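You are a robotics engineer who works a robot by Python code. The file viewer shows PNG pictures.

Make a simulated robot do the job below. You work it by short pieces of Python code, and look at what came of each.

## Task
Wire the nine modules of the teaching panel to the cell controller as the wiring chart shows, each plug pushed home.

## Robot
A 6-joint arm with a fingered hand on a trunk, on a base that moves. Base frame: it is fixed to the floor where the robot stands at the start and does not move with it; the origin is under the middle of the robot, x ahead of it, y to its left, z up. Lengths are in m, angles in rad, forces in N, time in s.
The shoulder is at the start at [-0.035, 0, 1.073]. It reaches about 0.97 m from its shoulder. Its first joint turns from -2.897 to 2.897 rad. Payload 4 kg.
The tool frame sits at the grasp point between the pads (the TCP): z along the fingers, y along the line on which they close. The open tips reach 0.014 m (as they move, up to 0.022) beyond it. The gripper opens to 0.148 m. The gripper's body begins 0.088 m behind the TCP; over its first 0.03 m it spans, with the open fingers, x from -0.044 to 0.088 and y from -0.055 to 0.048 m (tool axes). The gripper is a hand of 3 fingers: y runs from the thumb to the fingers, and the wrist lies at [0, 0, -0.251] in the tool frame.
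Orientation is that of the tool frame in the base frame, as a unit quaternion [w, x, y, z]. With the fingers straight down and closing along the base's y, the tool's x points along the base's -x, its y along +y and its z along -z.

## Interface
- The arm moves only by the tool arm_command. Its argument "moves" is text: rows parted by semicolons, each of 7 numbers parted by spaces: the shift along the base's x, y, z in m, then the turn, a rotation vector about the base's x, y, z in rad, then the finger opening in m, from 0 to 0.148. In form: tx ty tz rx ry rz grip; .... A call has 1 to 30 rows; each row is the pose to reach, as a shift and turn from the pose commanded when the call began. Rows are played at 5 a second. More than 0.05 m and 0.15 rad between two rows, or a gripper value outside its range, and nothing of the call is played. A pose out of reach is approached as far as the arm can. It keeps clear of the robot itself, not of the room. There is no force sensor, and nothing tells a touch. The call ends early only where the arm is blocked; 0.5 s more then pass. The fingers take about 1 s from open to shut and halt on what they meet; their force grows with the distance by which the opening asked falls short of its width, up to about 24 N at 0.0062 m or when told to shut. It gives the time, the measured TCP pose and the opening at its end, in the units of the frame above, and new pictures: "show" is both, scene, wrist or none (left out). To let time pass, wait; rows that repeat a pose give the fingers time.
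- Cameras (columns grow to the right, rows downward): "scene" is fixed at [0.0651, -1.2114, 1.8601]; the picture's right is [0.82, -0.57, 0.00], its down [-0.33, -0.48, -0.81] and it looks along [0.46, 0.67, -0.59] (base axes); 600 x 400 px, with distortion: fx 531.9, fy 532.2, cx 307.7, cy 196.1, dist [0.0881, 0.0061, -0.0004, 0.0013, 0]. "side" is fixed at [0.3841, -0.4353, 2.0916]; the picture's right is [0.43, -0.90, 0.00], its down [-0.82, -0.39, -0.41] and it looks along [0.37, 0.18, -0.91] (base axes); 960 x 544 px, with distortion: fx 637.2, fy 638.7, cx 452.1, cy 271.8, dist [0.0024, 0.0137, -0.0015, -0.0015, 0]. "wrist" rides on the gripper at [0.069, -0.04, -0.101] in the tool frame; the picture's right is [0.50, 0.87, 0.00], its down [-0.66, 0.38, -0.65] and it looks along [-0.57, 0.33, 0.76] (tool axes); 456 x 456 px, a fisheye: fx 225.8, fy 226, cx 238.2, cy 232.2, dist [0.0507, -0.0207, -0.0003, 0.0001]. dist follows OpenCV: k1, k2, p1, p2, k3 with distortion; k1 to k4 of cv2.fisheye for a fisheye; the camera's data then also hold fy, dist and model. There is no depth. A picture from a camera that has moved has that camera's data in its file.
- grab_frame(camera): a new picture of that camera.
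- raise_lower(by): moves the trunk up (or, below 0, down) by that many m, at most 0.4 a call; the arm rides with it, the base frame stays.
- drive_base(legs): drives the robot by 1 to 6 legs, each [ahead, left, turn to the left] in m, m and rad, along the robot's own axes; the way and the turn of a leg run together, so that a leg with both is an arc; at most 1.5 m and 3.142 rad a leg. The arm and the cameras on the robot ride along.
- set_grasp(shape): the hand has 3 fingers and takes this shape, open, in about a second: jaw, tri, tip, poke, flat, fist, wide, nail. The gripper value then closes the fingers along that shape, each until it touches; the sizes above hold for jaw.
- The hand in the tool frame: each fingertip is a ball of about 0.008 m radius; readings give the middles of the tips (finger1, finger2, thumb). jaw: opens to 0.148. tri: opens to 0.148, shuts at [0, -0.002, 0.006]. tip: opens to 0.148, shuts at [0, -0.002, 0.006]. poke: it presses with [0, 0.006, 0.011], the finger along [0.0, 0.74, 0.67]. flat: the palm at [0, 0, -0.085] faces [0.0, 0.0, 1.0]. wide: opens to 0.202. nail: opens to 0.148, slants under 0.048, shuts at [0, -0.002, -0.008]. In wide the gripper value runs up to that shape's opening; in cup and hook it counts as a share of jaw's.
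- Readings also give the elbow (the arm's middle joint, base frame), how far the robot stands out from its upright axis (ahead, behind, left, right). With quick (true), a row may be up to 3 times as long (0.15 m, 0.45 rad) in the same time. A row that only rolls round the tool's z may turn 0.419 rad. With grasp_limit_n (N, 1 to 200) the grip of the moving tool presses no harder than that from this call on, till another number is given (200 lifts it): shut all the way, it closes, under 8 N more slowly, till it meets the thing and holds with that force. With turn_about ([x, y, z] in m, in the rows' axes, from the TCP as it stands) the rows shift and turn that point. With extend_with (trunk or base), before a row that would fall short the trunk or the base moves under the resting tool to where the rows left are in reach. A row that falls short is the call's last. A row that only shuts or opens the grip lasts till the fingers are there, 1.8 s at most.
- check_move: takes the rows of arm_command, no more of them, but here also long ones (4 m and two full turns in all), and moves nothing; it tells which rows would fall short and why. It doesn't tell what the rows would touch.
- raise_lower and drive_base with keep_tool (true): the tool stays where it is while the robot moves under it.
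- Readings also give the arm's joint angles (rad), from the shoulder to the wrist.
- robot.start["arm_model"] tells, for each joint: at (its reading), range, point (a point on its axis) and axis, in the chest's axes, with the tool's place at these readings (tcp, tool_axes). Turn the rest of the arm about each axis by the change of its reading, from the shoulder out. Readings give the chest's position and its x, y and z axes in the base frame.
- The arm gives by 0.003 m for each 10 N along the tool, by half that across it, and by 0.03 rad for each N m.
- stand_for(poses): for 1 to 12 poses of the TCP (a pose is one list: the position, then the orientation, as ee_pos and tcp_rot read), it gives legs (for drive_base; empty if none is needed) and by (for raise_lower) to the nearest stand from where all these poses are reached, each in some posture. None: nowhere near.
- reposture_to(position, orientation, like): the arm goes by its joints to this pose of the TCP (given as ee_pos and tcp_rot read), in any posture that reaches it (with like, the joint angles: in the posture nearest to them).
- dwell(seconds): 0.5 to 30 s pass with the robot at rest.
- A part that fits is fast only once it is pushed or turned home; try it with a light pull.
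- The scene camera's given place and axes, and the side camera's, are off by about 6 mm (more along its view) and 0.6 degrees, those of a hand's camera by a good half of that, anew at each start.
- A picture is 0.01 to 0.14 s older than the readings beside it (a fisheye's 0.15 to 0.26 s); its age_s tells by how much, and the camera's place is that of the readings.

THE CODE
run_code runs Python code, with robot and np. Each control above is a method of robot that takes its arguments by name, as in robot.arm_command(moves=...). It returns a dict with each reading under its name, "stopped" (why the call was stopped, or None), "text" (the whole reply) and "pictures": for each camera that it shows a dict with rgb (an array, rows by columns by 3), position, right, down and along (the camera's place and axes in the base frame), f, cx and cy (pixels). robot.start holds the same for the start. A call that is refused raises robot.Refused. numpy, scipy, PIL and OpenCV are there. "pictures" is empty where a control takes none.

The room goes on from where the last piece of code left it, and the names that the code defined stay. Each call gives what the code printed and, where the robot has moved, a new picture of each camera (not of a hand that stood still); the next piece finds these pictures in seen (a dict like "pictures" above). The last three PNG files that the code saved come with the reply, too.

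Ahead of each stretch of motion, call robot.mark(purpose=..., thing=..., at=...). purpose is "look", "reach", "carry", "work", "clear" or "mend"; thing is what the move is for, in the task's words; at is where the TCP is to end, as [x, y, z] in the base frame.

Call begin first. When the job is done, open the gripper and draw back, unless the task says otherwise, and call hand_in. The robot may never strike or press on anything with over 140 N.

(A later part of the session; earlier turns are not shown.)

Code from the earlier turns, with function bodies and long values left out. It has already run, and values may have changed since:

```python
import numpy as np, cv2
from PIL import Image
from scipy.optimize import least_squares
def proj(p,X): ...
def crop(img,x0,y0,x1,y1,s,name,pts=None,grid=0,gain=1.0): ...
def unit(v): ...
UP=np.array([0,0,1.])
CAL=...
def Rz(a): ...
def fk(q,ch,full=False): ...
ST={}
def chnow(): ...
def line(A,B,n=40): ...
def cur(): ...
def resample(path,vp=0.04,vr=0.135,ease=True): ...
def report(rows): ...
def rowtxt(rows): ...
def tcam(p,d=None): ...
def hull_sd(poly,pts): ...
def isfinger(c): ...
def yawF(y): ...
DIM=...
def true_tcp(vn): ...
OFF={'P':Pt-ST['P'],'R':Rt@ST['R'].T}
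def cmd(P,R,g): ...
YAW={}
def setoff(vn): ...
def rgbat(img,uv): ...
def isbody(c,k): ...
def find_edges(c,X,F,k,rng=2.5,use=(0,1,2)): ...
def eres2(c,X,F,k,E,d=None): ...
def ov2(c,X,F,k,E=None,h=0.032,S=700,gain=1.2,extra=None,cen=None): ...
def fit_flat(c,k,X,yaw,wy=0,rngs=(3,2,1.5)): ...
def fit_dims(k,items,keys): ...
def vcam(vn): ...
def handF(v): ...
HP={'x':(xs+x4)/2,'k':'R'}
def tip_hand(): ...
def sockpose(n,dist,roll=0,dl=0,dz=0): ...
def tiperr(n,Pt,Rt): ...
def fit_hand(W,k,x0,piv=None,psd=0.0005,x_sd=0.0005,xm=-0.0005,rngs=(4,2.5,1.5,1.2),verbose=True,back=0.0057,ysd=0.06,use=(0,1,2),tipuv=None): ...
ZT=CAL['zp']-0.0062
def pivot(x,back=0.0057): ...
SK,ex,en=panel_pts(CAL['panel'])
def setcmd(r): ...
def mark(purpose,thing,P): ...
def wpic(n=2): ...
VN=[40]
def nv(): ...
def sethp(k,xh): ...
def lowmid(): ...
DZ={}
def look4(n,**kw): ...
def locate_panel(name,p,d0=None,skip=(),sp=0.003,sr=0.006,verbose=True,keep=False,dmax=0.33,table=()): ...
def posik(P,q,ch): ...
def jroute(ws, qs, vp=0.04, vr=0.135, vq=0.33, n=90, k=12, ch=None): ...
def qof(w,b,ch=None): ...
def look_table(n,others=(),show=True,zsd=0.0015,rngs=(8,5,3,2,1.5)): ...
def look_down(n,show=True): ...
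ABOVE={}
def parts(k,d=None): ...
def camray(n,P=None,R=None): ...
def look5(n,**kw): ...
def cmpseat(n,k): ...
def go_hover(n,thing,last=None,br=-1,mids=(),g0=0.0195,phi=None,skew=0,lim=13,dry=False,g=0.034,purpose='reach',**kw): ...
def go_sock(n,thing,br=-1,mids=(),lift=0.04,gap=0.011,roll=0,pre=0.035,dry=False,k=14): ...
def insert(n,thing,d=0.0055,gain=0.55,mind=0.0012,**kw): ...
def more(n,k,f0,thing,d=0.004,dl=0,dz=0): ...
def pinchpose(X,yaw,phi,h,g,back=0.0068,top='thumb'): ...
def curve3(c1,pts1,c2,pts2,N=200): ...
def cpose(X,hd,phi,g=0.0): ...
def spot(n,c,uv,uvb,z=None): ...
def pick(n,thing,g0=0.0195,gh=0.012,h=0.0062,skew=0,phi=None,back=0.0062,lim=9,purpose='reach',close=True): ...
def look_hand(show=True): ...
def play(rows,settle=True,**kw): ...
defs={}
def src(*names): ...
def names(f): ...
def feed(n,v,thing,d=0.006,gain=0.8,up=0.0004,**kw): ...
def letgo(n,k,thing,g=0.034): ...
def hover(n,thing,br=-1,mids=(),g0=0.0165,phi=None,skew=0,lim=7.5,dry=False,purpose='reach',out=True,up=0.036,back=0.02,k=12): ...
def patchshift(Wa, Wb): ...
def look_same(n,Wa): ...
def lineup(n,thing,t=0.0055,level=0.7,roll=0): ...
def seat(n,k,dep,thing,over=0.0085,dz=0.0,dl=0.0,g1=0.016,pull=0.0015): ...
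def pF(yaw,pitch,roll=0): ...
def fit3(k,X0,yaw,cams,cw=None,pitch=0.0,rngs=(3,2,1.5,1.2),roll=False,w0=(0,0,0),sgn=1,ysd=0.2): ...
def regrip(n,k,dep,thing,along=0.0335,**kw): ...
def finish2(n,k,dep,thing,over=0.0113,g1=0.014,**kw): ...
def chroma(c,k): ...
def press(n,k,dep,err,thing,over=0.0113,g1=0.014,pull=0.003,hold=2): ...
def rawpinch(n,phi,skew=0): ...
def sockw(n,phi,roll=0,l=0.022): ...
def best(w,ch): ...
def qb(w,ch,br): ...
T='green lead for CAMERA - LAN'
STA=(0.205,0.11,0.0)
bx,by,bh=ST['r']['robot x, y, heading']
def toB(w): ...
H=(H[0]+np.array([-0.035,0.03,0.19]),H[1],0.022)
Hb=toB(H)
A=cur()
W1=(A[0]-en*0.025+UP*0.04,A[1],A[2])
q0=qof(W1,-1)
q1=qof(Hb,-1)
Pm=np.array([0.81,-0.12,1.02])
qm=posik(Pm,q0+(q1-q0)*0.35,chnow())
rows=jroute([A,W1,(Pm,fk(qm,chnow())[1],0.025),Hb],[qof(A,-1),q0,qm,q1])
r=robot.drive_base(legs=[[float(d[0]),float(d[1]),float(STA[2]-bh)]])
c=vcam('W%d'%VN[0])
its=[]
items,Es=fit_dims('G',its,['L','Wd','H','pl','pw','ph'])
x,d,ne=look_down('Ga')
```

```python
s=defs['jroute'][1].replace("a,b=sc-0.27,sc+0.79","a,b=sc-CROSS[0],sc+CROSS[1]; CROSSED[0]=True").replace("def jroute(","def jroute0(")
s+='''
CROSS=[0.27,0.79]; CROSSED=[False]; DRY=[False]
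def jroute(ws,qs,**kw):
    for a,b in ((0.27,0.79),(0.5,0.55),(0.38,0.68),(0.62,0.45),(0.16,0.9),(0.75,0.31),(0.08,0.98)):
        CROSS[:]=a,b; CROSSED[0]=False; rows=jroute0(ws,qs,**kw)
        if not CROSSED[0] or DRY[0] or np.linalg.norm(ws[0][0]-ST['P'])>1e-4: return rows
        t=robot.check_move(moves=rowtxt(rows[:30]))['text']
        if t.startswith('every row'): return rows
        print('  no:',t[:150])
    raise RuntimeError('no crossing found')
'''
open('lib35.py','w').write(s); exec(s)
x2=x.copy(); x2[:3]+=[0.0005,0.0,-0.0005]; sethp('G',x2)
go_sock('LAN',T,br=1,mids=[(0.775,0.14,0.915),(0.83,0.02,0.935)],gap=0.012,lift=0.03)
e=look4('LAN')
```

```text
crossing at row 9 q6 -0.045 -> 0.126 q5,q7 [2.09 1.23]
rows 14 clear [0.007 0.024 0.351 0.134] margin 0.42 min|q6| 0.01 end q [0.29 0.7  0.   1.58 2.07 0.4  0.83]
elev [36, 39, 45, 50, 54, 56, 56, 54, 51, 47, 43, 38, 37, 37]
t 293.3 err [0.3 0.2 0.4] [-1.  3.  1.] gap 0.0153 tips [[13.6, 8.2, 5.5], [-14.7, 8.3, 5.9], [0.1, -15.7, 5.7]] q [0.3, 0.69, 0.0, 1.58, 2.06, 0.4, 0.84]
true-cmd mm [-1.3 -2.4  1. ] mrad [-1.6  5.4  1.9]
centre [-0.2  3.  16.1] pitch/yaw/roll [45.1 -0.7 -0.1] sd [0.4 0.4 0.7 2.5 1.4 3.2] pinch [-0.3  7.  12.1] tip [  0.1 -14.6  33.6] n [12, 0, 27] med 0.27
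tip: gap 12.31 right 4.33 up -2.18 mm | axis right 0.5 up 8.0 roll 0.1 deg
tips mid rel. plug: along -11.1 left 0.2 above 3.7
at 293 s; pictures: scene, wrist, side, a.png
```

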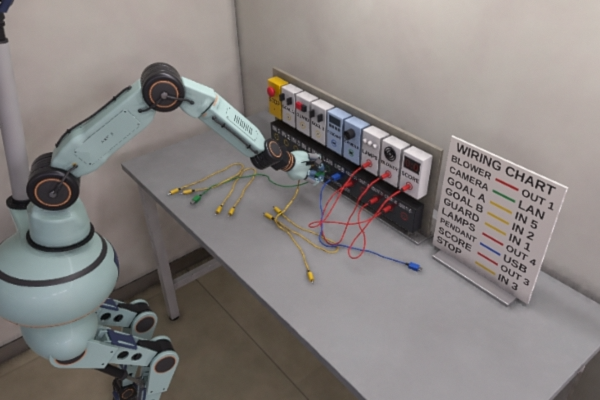

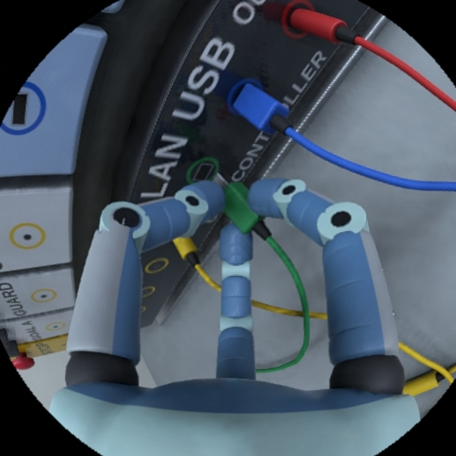

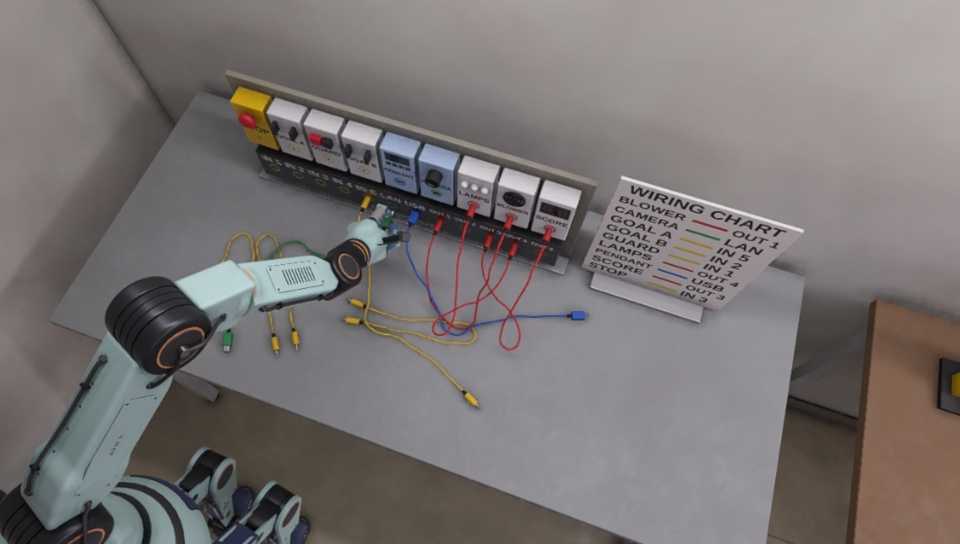

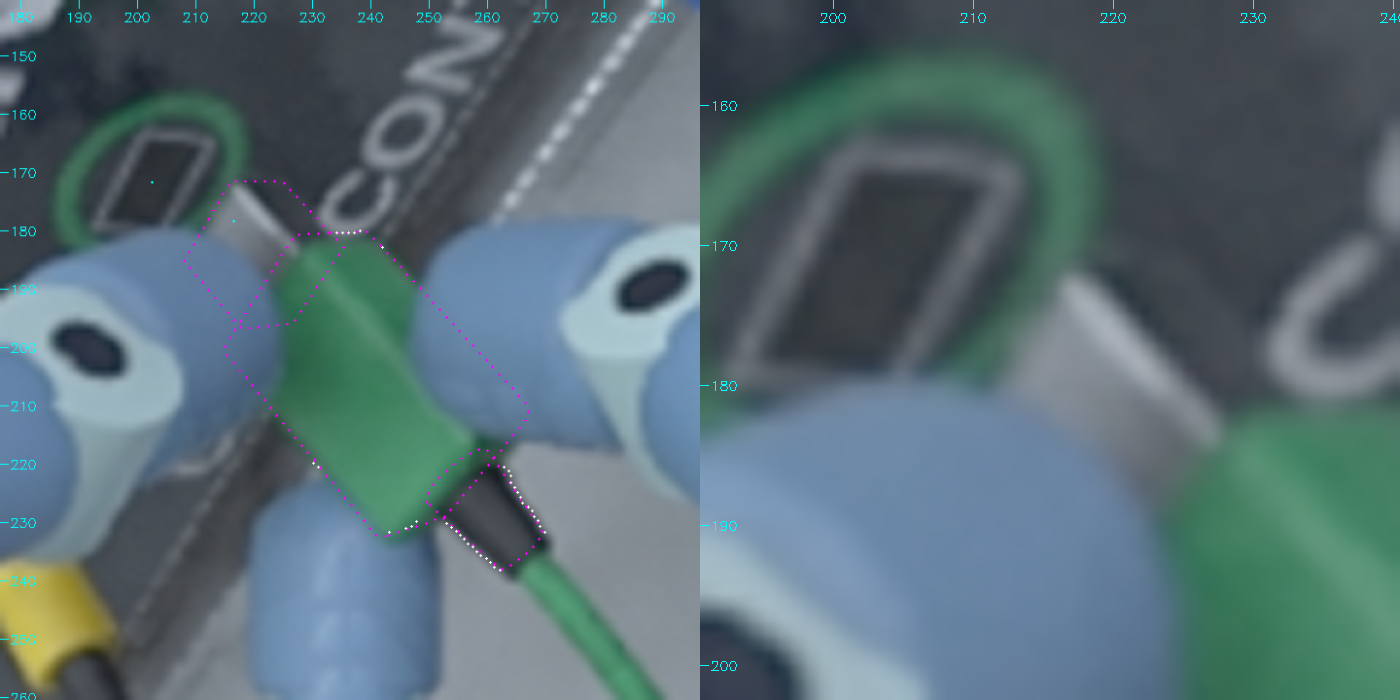

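```python
W=wpic(); crop(W['rgb'],200,162,280,246,12,'c.png',grid=10,gain=1.3)
c=tcam(W); d=DIM['G']; L,Wd,H,pl,pw,ph=[d[k] for k in ('L','Wd','H','pl','pw','ph')]
def fitpts(c,x0,pts,xm=None,xsd=0.0006):
    P3=np.array([p for p,u in pts]); U=np.array([u for p,u in pts],float)
    f=lambda v:np.r_[((proj(c,v[:3]+P3@handF(v[3:]).T)-U)/0.7).ravel(),0 if xm is None else (pivot(v)[0]-xm)/xsd,v[5]/0.15]
    s=least_squares(f,x0,x_scale=[1e-3]*3+[.03]*3); x=s.x; sd=np.sqrt(np.diag(np.linalg.inv(s.jac.T@s.jac)))
    print(np.round(x[:3]*1e3,1),np.round(np.degrees(x[3:]),1),'sd',np.round(sd*[1e3,1e3,1e3,57,57,57],1),'res',np.round(s.fun[:-2]*0.7,1)); return x
e_=0.0004
pts=[((L/2+pl,-pw/2+e_,ph/2-e_),(216.7,172.5)),((L/2,-pw/2+e_,ph/2-e_),(227.3,183.3)),((L/2-e_,-Wd/2+e_,H/2-e_),(229.5,184.5)),((-L/2+e_,Wd/2-e_,H/2-e_),(243.3,232.0)),((-L/2+e_,-Wd/2+e_,H/2-e_),(256.5,216.0)),((-L/2-0.0098,0,0),(267.5,236.5))]
x=fitpts(c,HP['x'],pts,xm=float(lowmid()[0]))
for it in range(1):
    x,E,_=fit_hand(W,'G',x,xm=float(lowmid()[0]),ysd=0.15,rngs=(2,1.5))
print(np.round(handF(x[3:]).T@(lowmid()-x[:3])*1e3,1), 'thumb',np.round(handF(x[3:]).T@(np.array(ST['r']['fingertips'][2])-x[:3])*1e3,1))
Image.fromarray(ov2(c,x[:3],handF(x[3:]),'G',E,S=800,h=0.034,gain=1.3)).save('a.png')
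```

```text
[-0.5  4.5 17.4] [47.6 -3.6 -8.3] sd [0.5 0.3 0.8 1.6 1.1 2.4] res [ 0.6 -0.1  0.6  1.4 -1.5 -2.1  0.2  1.1  0.6  0.5 -0.5 -0.9]
centre [ 0.1  3.6 14.9] pitch/yaw/roll [48.9 -3.1 -8.6] sd [0.4 0.3 0.7 1.8 1.  3.1] pinch [-0.2  7.9 11.2] tip [  1.4 -15.1  31.2] n [9, 2, 43] med 0.15
[-9.6 -0.5  3.9] thumb [ 8.5 -2.5 19.5]
at 293 s; pictures: c.png, a.png
```

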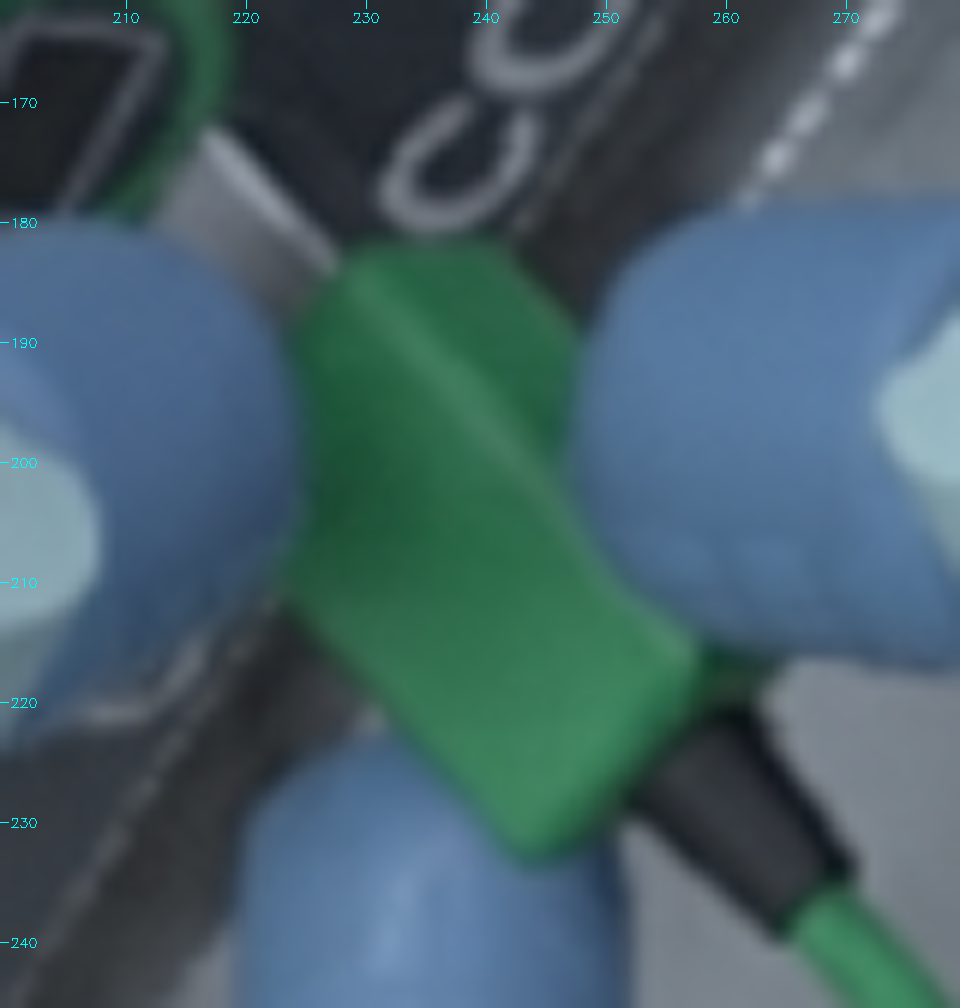

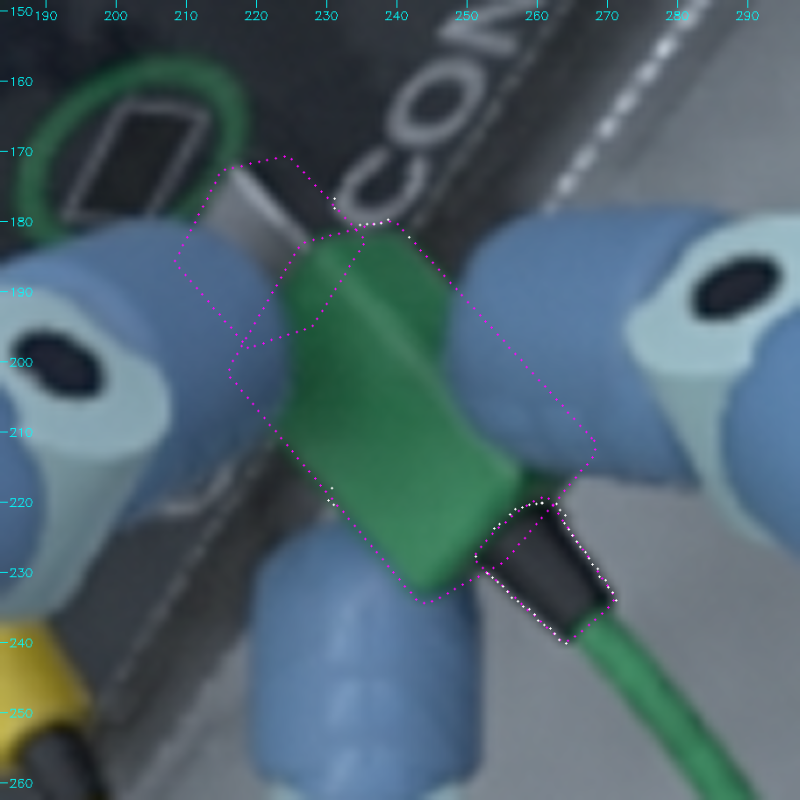

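```python
sethp('G',x); mark('mend',T+' (grip again)',ST['P']); A=(ST['P'],ST['R'],0.0115); play([A,A],grasp_limit_n=7.9); robot.grab_frame(camera='wrist')
x0=x.copy(); x0[:3]+=lowmid()-np.array([-0.00055,0.00825,0.0057]); x0[3]-=0.04; sethp('G',x0)
e=look4('LAN',ysd=0.1,rngs=(6,4,2.5,1.5))
```

```text
t 293.9 err [0.2 0.3 0.5] [-1.  3.  1.] gap 0.0137 tips [[14.8, 5.0, 4.7], [-13.6, 4.1, 4.9], [-0.2, -8.9, 2.8]] q [0.3, 0.69, 0.0, 1.58, 2.06, 0.4, 0.84]
true-cmd mm [-1.4 -2.2  1. ] mrad [-1.6  4.3  1.2]
centre [ 0.4  1.7 13.7] pitch/yaw/roll [44.9 -1.1 -7.3] sd [0.4 0.4 0.8 1.5 0.9 3.3] pinch [0.3 5.7 9.6] tip [  0.9 -15.7  31.2] n [9, 0, 42] med 0.14
tip: gap 13.56 right 4.92 up 0.27 mm | axis right 1.0 up 7.8 roll -7.2 deg
tips mid rel. plug: along -8.3 left -0.9 above 4.2
at 294 s; pictures: scene, wrist, side, a.png
```

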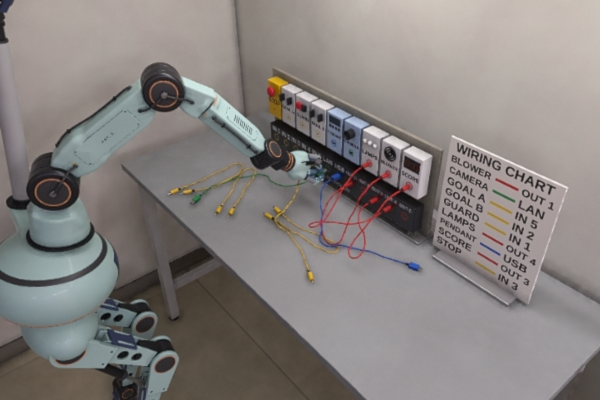

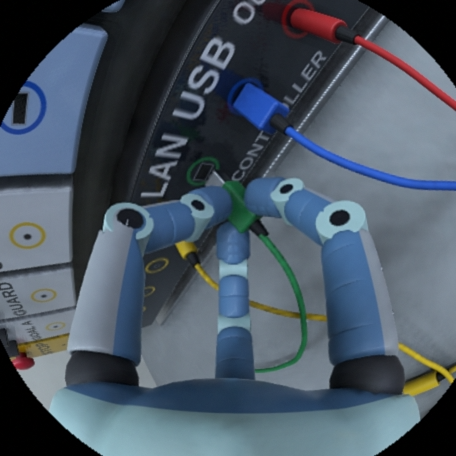

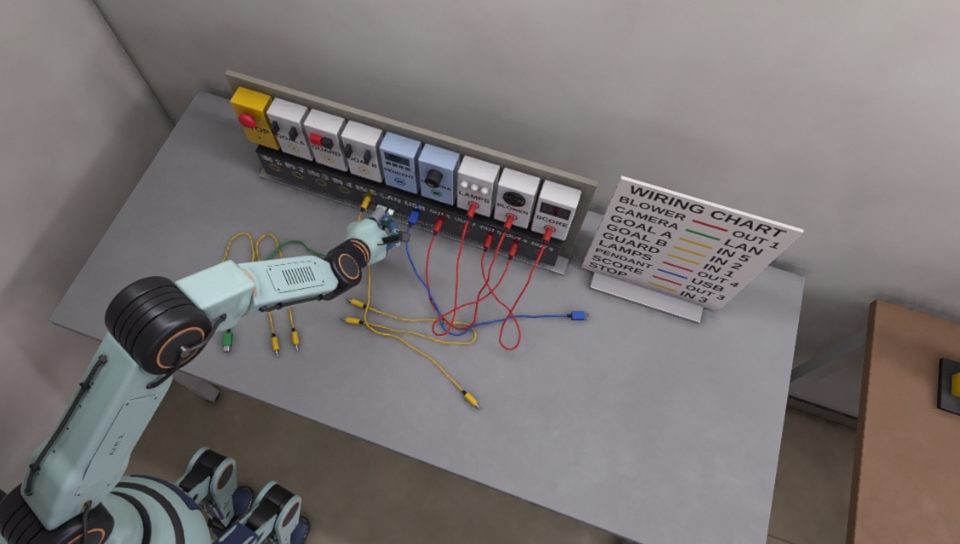

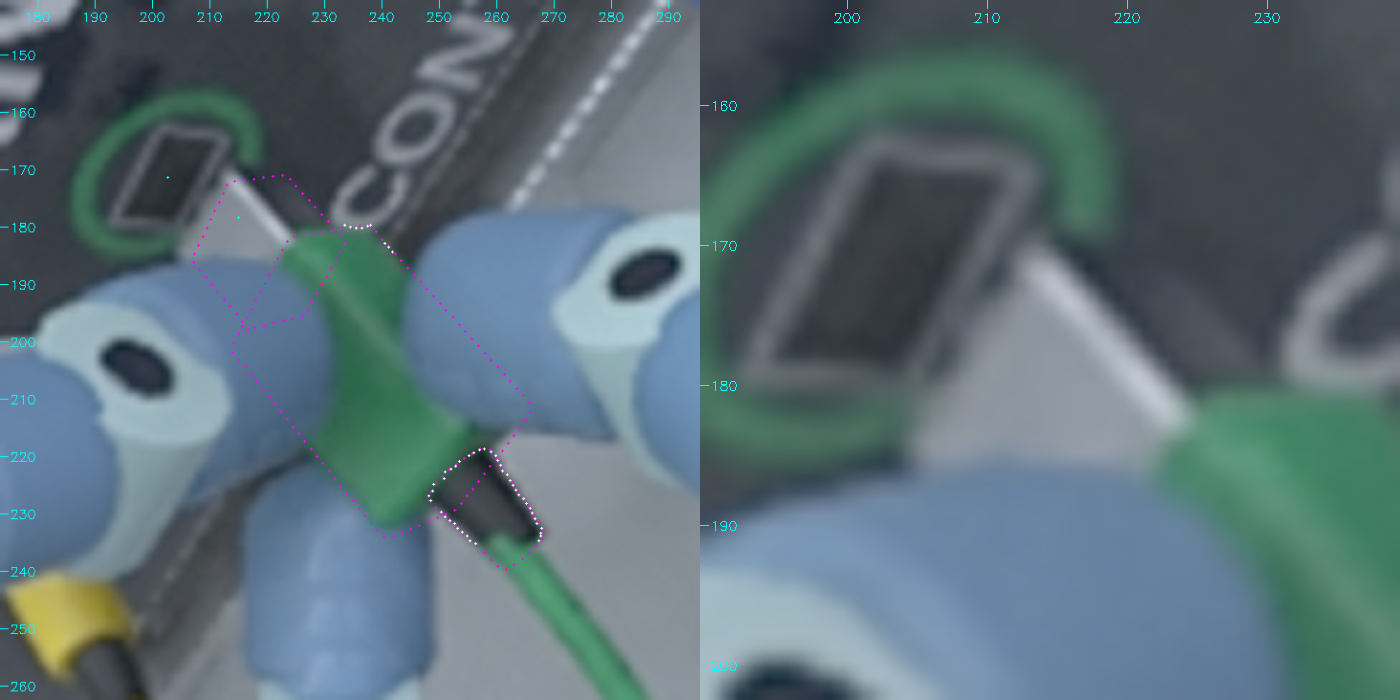

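```python
open('lib36.py','w').write('''
def boxedges(k):
    d=DIM[k]; L,Wd,H,pl,pw,ph=[d[q] for q in ('L','Wd','H','pl','pw','ph')]; e=0.0005; f=0.0002; m=0.0015; l,w,h=L/2,Wd/2,H/2; t=l+pl
    return [((l+m,-pw/2+f,ph/2-f),(t-0.001,-pw/2+f,ph/2-f),'pr'),((t-f,-pw/2+0.001,ph/2-f),(t-f,pw/2-0.001,ph/2-f),'ps'),((l+0.003,pw/2-f,ph/2-f),(t-0.001,pw/2-f,ph/2-f),'ps'),
      ((-l+m,-w+e,h-e),(l-m,-w+e,h-e),'br'),((-l+e*0.5,-w+m,h-e),(-l+e*0.5,w-m,h-e),'bi'),((-l+m,w-e*0.6,h-e*0.6),(l-m,w-e*0.6,h-e*0.6),'bs'),
      ((l-e*0.6,-w+e*0.6,-h+m),(l-e*0.6,-w+e*0.6,h-m),'bs'),((-l+m,-w+e*0.6,-h+e*0.6),(l-m,-w+e*0.6,-h+e*0.6),'bs'),((l-e*0.6,-w+m,h-e*0.6),(l-e*0.6,w-m,h-e*0.6),'bs'),((-l+e*0.6,w-e*0.6,-h+m),(-l+e*0.6,w-e*0.6,h-m),'bs')]
def boxfind(c,X,F,k,rng):
    img=c['rgb'].astype(np.float32); out=[]; t=np.arange(-rng-2,rng+2.01,0.25); cen=proj(c,X)[0]; boot=proj(c,X+parts(k)[2]@F.T); body=proj(c,X+parts(k)[0]@F.T)
    for j,(a,b,ty) in enumerate(boxedges(k)):
        A,B=proj(c,X+np.array([a,b])@F.T); n=int(np.linalg.norm(B-A))
        if n<2: continue
        u=unit(B-A); N=np.array([u[1],-u[0]]); N*=np.sign(N@((A+B)/2-cen)) or 1; Q=A+np.linspace(0,1,n)[:,None]*(B-A); prof=rgbat(img,Q[:,None]+N*t[None,:,None])
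        for q,p,sb,sy in zip(Q,prof,hull_sd(boot,Q),hull_sd(body,Q)):
            if sb<1.5 or (ty[0]=='p' and sy<1.0): continue
            Y=p@[.3,.55,.15]; ch=chroma(p,k)
            if ty=='bs' and k=='G': g=-(ch[4:]-ch[:-4])
            elif ty in('bs','ps'): g=np.linalg.norm(p[4:]-p[:-4],axis=1)
            elif ty=='bi': g=np.abs(Y[4:]-Y[:-4])
            else: g=np.r_[np.zeros(4),Y[6:-6]-np.maximum(Y[:-12],Y[12:]),np.zeros(4)]*2
            tt=t[2:-2]; sc=g*np.exp(-(tt/rng)**2*0.7); m=int(np.argmax(sc[1:-1]))+1
            while 0<m<len(g)-1 and max(g[m-1],g[m+1])>g[m]: m+=1 if g[m+1]>g[m-1] else -1
            if m<=0 or m>=len(g)-1 or abs(tt[m])>rng or g[m]<7: continue
            ci,co=p[max(m+2-6,0)],p[min(m+8,len(t)-1)]; fin=lambda z:isfinger(z) and not isbody(z,k)
            if fin(ci) or (fin(co) and not(ty=='bs' and j in(5,9))): continue
            if ty[0]=='b' and not isbody(ci,k): continue
            if ty=='bs' and isbody(co,k) and chroma(co,k)>0.6*chroma(ci,k): continue
            if ty[0]=='p' and isbody(ci,k): continue
            out.append([*(q+N*(tt[m]+0.25*(g[m-1]-g[m+1])/(2*(g[m-1]-2*g[m]+g[m+1])-1e-9))),j])
    return np.array(out).reshape(-1,3)
def boxres(c,X,F,k,E):
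    r=np.zeros(len(E))
    for j,(a,b,ty) in enumerate(boxedges(k)):
        m=E[:,2]==j
        if m.any():
            A,B=proj(c,X+np.array([a,b])@F.T); u=unit(B-A); r[m]=(E[m,:2]-A)@np.array([u[1],-u[0]])
    return r
def boxfit(W,k,x0,xm=None,rngs=(3,2,1.5,1.2),above=None,show='a.png',rsd=0.15):
    c=tcam(W); x=np.array(x0,float); m=lowmid()
    for rng in rngs:
        F=handF(x[3:]); E=boxfind(c,x[:3],F,k,rng); Eb=find_edges(c,x[:3],F,k,rng,use=(2,))
        def f(v):
            F=handF(v[3:]); q=np.r_[boxres(c,v[:3],F,k,E),eres2(c,v[:3],F,k,Eb)*0.7]/0.5; d=F.T@(m-v[:3])
            return np.r_[np.sign(q)*np.sqrt(np.log1p(q*q))*0.7,(d[1]+0.0005)/0.0005,v[5]/rsd,0 if above is None else (d[2]-above)/0.001]
        s=least_squares(f,x,x_scale=[1e-3]*3+[.03]*3); x=s.x
    sd=np.sqrt(np.diag(np.linalg.inv(s.jac.T@s.jac))); F=handF(x[3:])
    print('box',np.round(x[:3]*1e3,1),np.round(np.degrees(x[3:]),1),'sd',np.round(sd*[1e3,1e3,1e3,57,57,57],1),'n',np.bincount(E[:,2].astype(int),minlength=10),len(Eb),'med %.2f'%np.median(np.abs(boxres(c,x[:3],F,k,E))),'tips rel',np.round(F.T@(m-x[:3])*1e3,1))
    if show: Image.fromarray(ov2(c,x[:3],F,k,np.vstack([E,Eb]),S=800,h=0.032,gain=1.4)).save(show)
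    return x
def look_box(n,**kw):
    W=wpic(); vn=nv(); locate_panel(vn,W,verbose=False); Pt,Rt=setoff(vn); x=boxfit(W,HP['k'],HP['x'],**kw); sethp(HP['k'],x); return tiperr(n,Pt,Rt)
''')
exec(open('lib36.py').read())
x=HP['x'].copy(); x[3]+=0.03; sethp('G',x)
e=look_box('LAN')
```

```text
true-cmd mm [-1.4 -2.3  1. ] mrad [-1.6  4.4  1.3]
box [ 0.7  1.1 14. ] [50.3 -4.6 -6.1] sd [0.3 0.2 0.5 0.9 0.6 1. ] n [13  8  0 25  6 18  0  0  4  7] 40 med 0.24 tips rel [-8.5 -1.1  4.8]
tip: gap 13.45 right 6.73 up 2.80 mm | axis right 4.5 up 13.0 roll -6.0 deg
at 294 s; pictures: a.png
```

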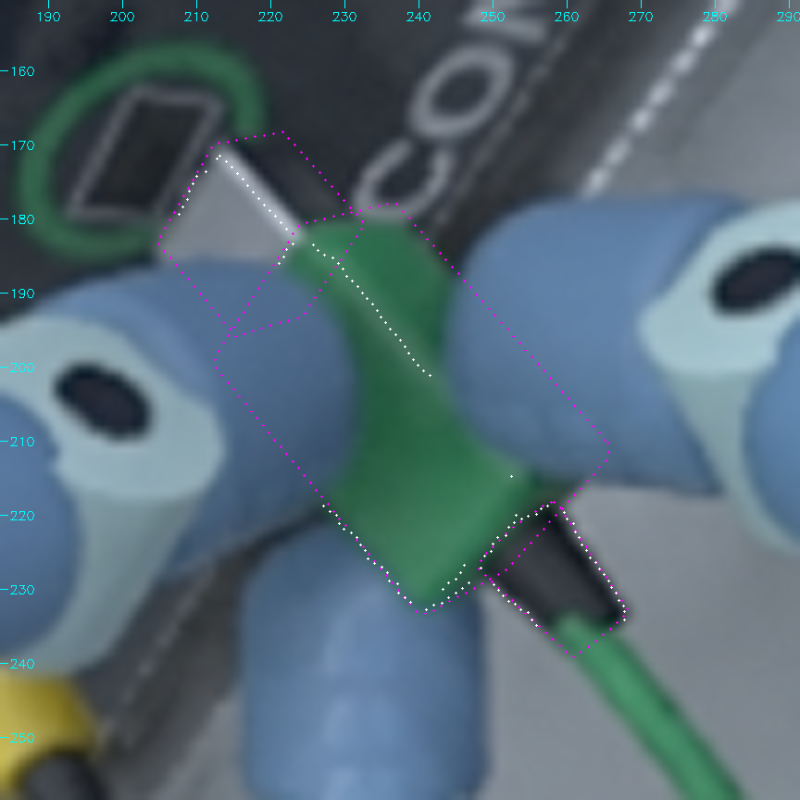

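```python
Wn=wpic(); ch_=tcam(Wn); c132=vcam('W132')
Xa,ya,_,_=fit_flat(c132,'G',CAL['Ga'],YAW['Ga'],rngs=(4,2.5,1.5)); Xb,yb,_,_=fit_flat(c132,'G',CAL['Gb'],YAW['Gb'],rngs=(5,3,2,1.5))
keys=['L','Wd','H','pl','pw','ph']; D0=dict(DIM['G']); xs=HP['x'].copy(); xs[3]-=0.03
p=np.r_[[D0[k] for k in keys],Xa[:2],ya,Xb[:2],yb,0,xs]
def unpack(p):
    DIM['G'].update(zip(keys,map(float,p[:6]))); z=ZT+0.0058+p[12]
    return [(c132,np.r_[p[6:8],z],yawF(p[8])),(c132,np.r_[p[9:11],z],yawF(p[11])),(ch_,p[13:16],handF(p[16:19]))]
for rng in (3,2.5,2,1.8):
    its=unpack(p); Es=[boxfind(c,X,F,'G',rng) for c,X,F in its]; Eb=[find_edges(c,X,F,'G',rng,use=(2,)) for c,X,F in its]
    def f(p):
        its=unpack(p); q=np.concatenate([np.r_[boxres(c,X,F,'G',E),eres2(c,X,F,'G',B_)*0.6] for (c,X,F),E,B_ in zip(its,Es,Eb)])/0.6; d=its[2][2].T@(lowmid()-p[13:16])
        return np.r_[np.sign(q)*np.sqrt(np.log1p(q*q))*0.7,(p[:6]-[D0[k] for k in keys])/0.001,p[12]/0.0008,(d[1]+0.0005)/0.0005]
    p=least_squares(f,p,x_scale='jac').x
its=unpack(p); print({k:round(DIM['G'][k]*1e3,2) for k in keys},p[12]*1e3,np.round(p[13:16]*1e3,1),np.round(np.degrees(p[16:19]),1),np.round(its[2][2].T@(lowmid()-p[13:16])*1e3,1))
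for (c,X,F),E in zip(its,Es):
    r=boxres(c,X,F,'G',E); print([(j,int((E[:,2]==j).sum()),round(float(np.median(r[E[:,2]==j])),2)) for j in range(10) if (E[:,2]==j).any()])
Image.fromarray(np.hstack([ov2(c,X,F,'G',np.vstack([E,B_]),S=520,h=0.03,gain=1.3) for (c,X,F),E,B_ in zip(its,Es,Eb)])).save('a.png')
```

```text
{'L': 26.63, 'Wd': 15.26, 'H': 13.16, 'pl': 10.92, 'pw': 10.87, 'ph': 8.72} -0.14841567679328588 [ 0.7  1.  13.2] [52.2 -4.7  1.6] [-8.  -0.4  4.4]
[(0, 8, -0.24), (1, 10, -0.24), (2, 6, 0.6), (3, 21, 0.17), (4, 7, 0.28), (5, 28, -0.09), (6, 5, -0.25), (7, 10, -0.11), (8, 11, 0.27), (9, 2, -0.65)]
[(0, 8, -0.05), (1, 12, 0.17), (2, 7, -0.43), (3, 30, 0.16), (4, 20, -0.13), (5, 31, 0.15), (6, 4, -1.11), (7, 4, -0.56), (8, 16, 0.1), (9, 2, -0.23)]
[(0, 12, 0.13), (1, 9, 0.08), (3, 25, -0.11), (4, 6, -0.11), (5, 17, -0.03), (6, 2, -0.09), (8, 3, -0.19), (9, 7, 0.08)]
at 294 s; pictures: a.png
```

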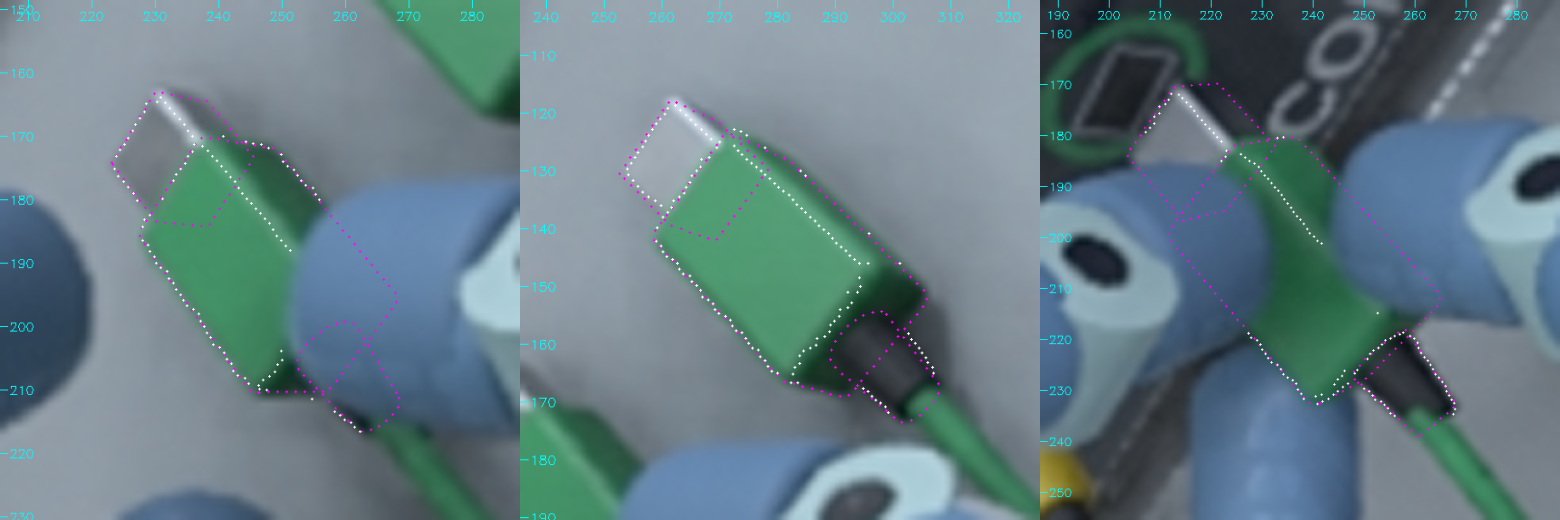

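```python
DG=dict(DIM['G']); sethp('G',p[13:19])
P,R=sockpose('LAN',0,0); tp,F=tip_hand(); u=camray('LAN',P,R); B=cmd(P-u*0.009,R,ST['g'])
rows=resample(line(cur(),B,20),0.01,0.085); report(rows)
mark('carry',T,B[0]); play(rows+[rows[-1]]); robot.grab_frame(camera='wrist'); e=look_box('LAN')
Pt,Rt=true_tcp('W%d'%VN[0]); tp,F=tip_hand(); d=Pt+Rt@tp-SK['LAN']; u=camray('LAN'); t=-d@u; print('along ray %.1f across'%(t*1e3),np.round((d+t*u)*1e3,1))
```

```text
rows 6 clear table/panel/chart/wall [0.063 0.009 0.338 0.638]
 margin 0.90 max dq [0.01 0.01 0.   0.07 0.36 0.04 0.34] end q [0.27 0.72 0.   1.31 0.76 0.43 2.08]
t 295.6 err [ 0.7 -1.2 -0.1] [-4. -1. -1.] gap 0.0135 tips [[14.8, 5.0, 4.7], [-13.6, 4.1, 4.9], [0.0, -7.8, 3.3]] q [0.27, 0.72, 0.0, 1.31, 0.75, 0.43, 2.08]
true-cmd mm [-0.8 -1.6 -0.2] mrad [-2.2 -0.8  1.4]
box [ 0.3  0.6 13.2] [50.4 -5.1  1.3] sd [0.4 0.4 0.6 1.3 0.8 1.4] n [ 0  0  0  7 11 11  2  6  0  7] 46 med 0.30 tips rel [-8.4 -1.   4. ]
tip: gap 2.64 right 3.28 up 5.45 mm | axis right 0.5 up -1.4 roll -0.6 deg
along ray 6.9 across [ 0.2 -0.1  0. ]
at 296 s; pictures: scene, wrist, side, a.png
```

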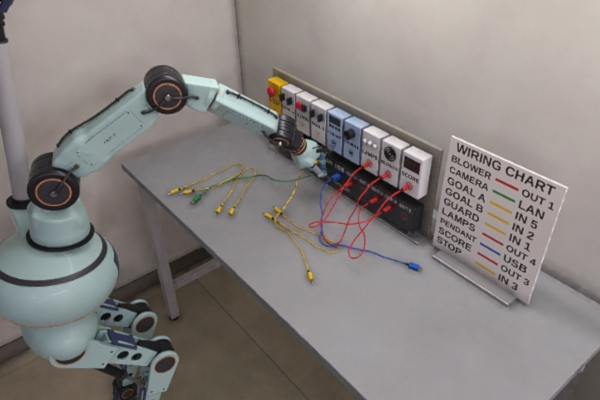

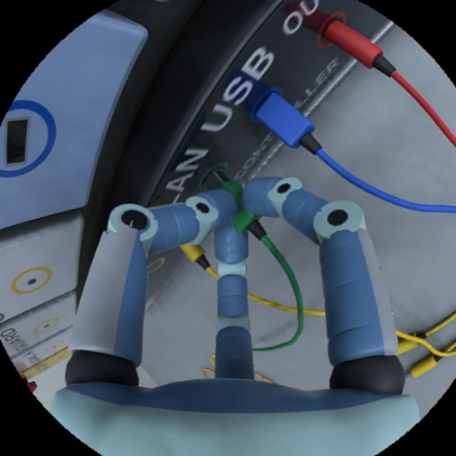

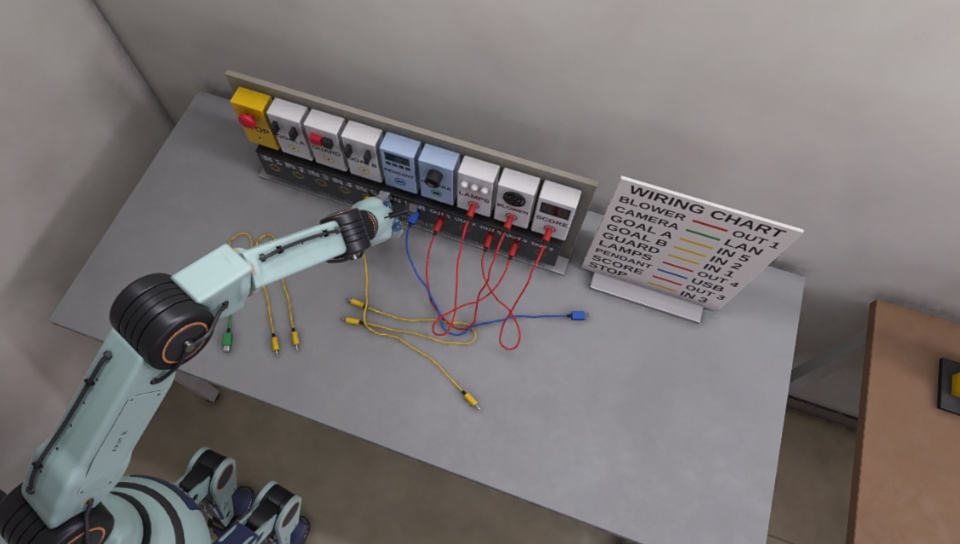

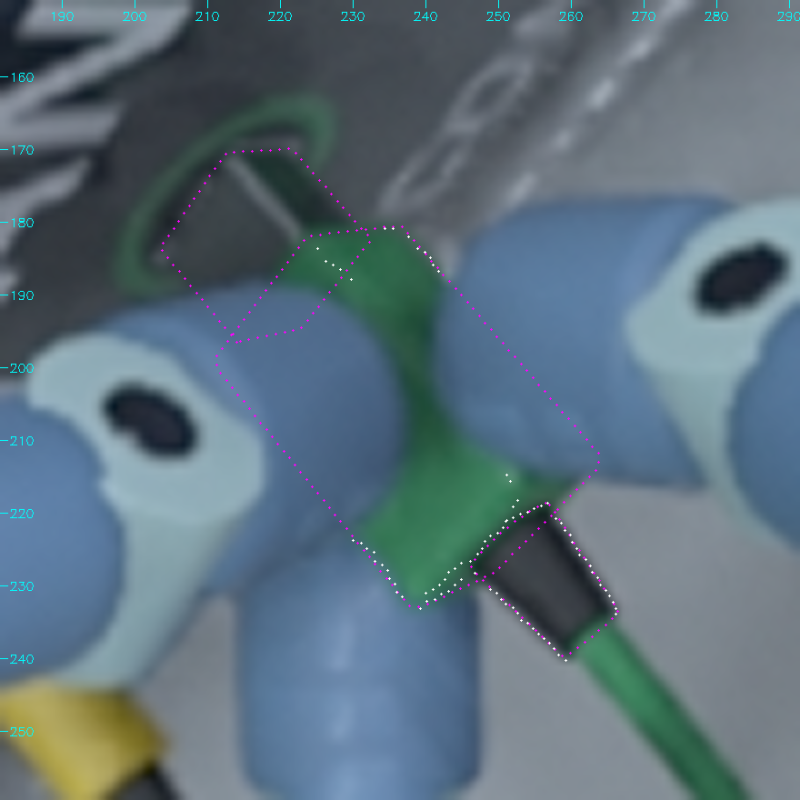

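```python
import inspect,glob,os
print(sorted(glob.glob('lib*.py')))
for f in ['enter','feed','regrip','press','finish2','tug','letgo','look5','look_box','lineup']:
    try:
        src(f)
    except Exception as e:
        print(f,'ERR',e)
```

```text
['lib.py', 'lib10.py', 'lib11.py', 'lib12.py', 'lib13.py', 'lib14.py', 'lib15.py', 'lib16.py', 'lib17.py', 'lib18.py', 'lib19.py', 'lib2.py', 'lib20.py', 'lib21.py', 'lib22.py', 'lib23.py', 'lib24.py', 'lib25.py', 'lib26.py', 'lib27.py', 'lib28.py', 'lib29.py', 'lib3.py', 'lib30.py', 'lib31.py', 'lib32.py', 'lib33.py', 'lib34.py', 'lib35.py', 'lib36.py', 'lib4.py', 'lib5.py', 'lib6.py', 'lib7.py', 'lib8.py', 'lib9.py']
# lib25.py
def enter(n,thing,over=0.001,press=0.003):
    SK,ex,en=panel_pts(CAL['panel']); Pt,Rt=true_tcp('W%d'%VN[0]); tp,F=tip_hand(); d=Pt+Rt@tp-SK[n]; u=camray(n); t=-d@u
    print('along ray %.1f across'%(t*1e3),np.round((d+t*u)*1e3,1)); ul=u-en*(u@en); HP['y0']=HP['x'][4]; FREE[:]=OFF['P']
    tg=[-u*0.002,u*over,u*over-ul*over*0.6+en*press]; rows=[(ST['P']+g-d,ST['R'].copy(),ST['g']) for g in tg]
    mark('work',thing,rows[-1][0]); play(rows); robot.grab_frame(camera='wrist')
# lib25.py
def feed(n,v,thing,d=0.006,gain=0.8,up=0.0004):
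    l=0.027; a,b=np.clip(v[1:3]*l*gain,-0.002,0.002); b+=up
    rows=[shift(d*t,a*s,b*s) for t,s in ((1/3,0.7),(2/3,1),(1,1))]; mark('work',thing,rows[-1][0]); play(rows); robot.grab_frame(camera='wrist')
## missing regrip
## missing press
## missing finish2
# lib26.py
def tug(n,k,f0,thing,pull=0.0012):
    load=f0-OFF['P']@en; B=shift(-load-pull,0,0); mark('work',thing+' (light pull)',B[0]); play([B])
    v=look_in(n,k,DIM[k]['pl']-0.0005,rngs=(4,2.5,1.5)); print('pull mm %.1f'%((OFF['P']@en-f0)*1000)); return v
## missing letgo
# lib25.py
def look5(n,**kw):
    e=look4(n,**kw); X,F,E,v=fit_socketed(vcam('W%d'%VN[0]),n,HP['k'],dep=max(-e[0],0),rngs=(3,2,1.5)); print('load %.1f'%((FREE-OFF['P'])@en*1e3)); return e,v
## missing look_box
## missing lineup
at 296 s; pictures: none, as the robot has not moved
```

```python
import re
def src(name):
    files=sorted(glob.glob('lib*.py'),key=lambda s:int(re.sub(r'\D','',s) or 0))
    for fn in files[::-1]:
        t=open(fn).read()
        ms=list(re.finditer(r'^def %s\(.*?(?=^\S|\Z)'%name,t,flags=re.S|re.M))
        if ms:
            m=ms[-1]
            # include full body
            st=m.start(); lines=t[st:].split('\n'); out=[lines[0]]
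            for l in lines[1:]:
                if l and not l[0].isspace(): break
                out.append(l)
            print('#',fn); print('\n'.join(out).rstrip()); return
    print('## missing',name)
for f in ['enter','feed','regrip','press','finish2','tug','letgo','look5','look4','look_box','boxfit','lineup','look_in','go_sock','hover','pick','play','shift','rawpinch','sockw']:
    src(f)
```

```text
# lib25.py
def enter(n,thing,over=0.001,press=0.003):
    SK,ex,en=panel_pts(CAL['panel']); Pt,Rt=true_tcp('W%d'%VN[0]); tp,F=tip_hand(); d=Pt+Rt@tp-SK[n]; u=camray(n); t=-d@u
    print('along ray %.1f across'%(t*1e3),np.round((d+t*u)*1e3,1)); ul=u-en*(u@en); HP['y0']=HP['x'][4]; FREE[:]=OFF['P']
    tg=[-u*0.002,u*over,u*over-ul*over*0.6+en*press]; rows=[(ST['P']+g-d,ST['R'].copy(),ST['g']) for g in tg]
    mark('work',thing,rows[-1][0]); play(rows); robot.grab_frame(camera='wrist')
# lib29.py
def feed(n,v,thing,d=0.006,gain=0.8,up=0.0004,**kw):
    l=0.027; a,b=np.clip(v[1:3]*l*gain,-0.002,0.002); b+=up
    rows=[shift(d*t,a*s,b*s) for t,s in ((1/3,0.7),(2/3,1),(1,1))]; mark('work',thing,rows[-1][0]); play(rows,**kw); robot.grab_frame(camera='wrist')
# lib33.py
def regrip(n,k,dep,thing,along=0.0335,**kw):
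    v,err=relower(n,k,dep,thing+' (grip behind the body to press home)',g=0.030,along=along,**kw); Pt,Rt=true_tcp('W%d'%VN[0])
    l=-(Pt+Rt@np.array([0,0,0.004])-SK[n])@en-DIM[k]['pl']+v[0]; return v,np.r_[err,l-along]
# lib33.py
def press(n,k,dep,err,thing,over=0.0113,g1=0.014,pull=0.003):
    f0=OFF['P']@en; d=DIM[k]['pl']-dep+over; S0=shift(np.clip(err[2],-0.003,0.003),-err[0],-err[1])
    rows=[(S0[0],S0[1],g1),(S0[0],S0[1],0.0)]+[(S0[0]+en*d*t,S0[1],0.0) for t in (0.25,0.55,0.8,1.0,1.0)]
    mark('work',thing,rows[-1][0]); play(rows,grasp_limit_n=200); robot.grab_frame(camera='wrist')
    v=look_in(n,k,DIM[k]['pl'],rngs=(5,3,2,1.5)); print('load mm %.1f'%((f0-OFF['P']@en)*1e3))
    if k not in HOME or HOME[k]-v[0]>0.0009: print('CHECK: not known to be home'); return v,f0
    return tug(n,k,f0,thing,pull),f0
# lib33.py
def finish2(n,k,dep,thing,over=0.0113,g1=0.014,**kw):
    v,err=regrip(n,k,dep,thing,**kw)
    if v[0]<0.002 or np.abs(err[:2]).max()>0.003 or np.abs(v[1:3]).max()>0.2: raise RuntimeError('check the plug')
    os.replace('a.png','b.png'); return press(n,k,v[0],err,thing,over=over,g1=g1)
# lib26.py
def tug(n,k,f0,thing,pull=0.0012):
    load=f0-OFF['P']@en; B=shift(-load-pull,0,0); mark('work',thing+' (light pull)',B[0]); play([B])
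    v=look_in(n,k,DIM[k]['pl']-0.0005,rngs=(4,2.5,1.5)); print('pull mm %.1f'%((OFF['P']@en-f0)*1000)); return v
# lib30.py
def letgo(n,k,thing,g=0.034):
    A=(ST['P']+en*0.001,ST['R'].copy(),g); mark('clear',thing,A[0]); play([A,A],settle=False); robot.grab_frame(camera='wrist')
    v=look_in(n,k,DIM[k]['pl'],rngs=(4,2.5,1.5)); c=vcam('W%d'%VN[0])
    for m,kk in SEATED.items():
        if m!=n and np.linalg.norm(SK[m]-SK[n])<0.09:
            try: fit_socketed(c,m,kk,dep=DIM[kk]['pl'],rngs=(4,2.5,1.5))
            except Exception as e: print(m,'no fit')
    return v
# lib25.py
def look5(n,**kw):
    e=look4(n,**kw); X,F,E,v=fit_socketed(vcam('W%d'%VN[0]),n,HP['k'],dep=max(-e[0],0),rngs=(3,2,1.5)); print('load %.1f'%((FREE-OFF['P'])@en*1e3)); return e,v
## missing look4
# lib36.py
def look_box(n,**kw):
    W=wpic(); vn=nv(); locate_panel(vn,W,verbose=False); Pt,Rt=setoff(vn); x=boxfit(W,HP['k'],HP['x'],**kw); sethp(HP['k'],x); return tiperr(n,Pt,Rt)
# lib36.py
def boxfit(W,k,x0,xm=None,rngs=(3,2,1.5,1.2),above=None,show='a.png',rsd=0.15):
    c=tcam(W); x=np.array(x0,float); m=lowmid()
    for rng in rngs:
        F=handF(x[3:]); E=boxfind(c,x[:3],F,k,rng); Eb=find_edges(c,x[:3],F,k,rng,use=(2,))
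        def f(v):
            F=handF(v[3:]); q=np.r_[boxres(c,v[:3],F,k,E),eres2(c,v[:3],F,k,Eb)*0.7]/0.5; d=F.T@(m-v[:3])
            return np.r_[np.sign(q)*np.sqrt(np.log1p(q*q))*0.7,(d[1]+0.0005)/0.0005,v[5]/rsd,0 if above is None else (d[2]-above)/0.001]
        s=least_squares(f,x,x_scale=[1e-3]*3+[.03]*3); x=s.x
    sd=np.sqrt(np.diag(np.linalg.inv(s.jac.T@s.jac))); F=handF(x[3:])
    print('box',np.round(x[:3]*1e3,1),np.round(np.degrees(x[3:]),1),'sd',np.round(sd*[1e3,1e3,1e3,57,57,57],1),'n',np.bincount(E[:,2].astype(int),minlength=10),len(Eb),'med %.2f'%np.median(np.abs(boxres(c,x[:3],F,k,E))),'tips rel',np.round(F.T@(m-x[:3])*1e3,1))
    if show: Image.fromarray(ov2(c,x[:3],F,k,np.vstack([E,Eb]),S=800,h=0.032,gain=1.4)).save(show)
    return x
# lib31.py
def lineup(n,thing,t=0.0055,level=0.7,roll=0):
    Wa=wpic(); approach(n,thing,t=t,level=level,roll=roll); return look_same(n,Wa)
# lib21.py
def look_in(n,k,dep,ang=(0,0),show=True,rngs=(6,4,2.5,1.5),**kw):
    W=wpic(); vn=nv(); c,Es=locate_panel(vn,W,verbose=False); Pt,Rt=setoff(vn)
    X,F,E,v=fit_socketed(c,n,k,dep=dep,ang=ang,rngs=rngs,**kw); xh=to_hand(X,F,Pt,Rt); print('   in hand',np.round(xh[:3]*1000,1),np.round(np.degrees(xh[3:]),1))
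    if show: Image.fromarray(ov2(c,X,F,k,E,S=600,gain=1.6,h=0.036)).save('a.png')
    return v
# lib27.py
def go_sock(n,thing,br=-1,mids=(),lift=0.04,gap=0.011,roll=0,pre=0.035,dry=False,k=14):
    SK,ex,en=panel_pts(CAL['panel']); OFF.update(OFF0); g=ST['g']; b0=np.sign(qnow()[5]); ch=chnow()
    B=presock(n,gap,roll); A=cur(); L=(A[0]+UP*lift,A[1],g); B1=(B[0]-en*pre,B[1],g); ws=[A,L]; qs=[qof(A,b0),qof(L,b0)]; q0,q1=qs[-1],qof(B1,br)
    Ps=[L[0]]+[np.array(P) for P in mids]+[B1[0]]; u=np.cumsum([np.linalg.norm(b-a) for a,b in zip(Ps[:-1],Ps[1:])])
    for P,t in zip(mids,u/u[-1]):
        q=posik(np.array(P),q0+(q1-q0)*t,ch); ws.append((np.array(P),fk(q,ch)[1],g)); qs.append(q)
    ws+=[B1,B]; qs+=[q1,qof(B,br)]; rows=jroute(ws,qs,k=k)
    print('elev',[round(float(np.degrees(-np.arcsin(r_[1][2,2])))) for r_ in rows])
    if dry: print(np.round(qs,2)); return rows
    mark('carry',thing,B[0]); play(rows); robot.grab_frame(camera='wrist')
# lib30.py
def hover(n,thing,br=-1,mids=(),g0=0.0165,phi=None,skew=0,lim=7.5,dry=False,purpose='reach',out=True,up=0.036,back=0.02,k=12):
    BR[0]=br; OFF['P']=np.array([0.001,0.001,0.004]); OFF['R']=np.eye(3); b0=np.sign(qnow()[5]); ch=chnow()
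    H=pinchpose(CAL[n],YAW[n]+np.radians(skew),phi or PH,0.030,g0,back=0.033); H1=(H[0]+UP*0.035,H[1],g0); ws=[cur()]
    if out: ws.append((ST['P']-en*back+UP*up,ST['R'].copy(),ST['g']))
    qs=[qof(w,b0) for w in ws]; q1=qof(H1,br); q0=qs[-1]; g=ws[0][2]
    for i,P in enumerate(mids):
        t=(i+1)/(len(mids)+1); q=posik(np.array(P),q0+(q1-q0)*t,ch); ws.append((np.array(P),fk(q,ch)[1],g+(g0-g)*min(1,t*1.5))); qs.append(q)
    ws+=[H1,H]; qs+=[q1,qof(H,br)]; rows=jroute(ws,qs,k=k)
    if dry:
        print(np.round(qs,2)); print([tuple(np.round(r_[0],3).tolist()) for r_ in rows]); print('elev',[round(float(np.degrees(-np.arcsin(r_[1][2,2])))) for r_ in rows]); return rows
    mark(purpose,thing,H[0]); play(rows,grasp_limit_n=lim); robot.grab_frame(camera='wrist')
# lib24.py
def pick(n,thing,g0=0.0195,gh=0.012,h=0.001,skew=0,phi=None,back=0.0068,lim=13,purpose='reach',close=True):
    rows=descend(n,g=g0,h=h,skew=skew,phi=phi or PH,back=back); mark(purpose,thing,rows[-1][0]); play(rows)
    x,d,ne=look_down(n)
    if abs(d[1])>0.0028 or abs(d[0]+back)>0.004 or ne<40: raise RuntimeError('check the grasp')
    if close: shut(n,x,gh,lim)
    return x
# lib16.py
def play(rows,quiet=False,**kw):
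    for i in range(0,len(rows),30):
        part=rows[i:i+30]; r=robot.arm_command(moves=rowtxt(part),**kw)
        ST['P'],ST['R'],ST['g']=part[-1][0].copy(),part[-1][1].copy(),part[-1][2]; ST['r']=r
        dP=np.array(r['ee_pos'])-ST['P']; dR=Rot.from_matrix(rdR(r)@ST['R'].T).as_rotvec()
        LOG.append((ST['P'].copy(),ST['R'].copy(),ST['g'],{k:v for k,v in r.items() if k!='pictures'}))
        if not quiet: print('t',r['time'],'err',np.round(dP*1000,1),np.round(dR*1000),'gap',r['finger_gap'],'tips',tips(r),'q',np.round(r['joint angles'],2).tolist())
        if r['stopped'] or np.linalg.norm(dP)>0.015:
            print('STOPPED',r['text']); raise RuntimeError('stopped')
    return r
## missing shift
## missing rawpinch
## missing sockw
at 296 s; pictures: none, as the robot has not moved
```

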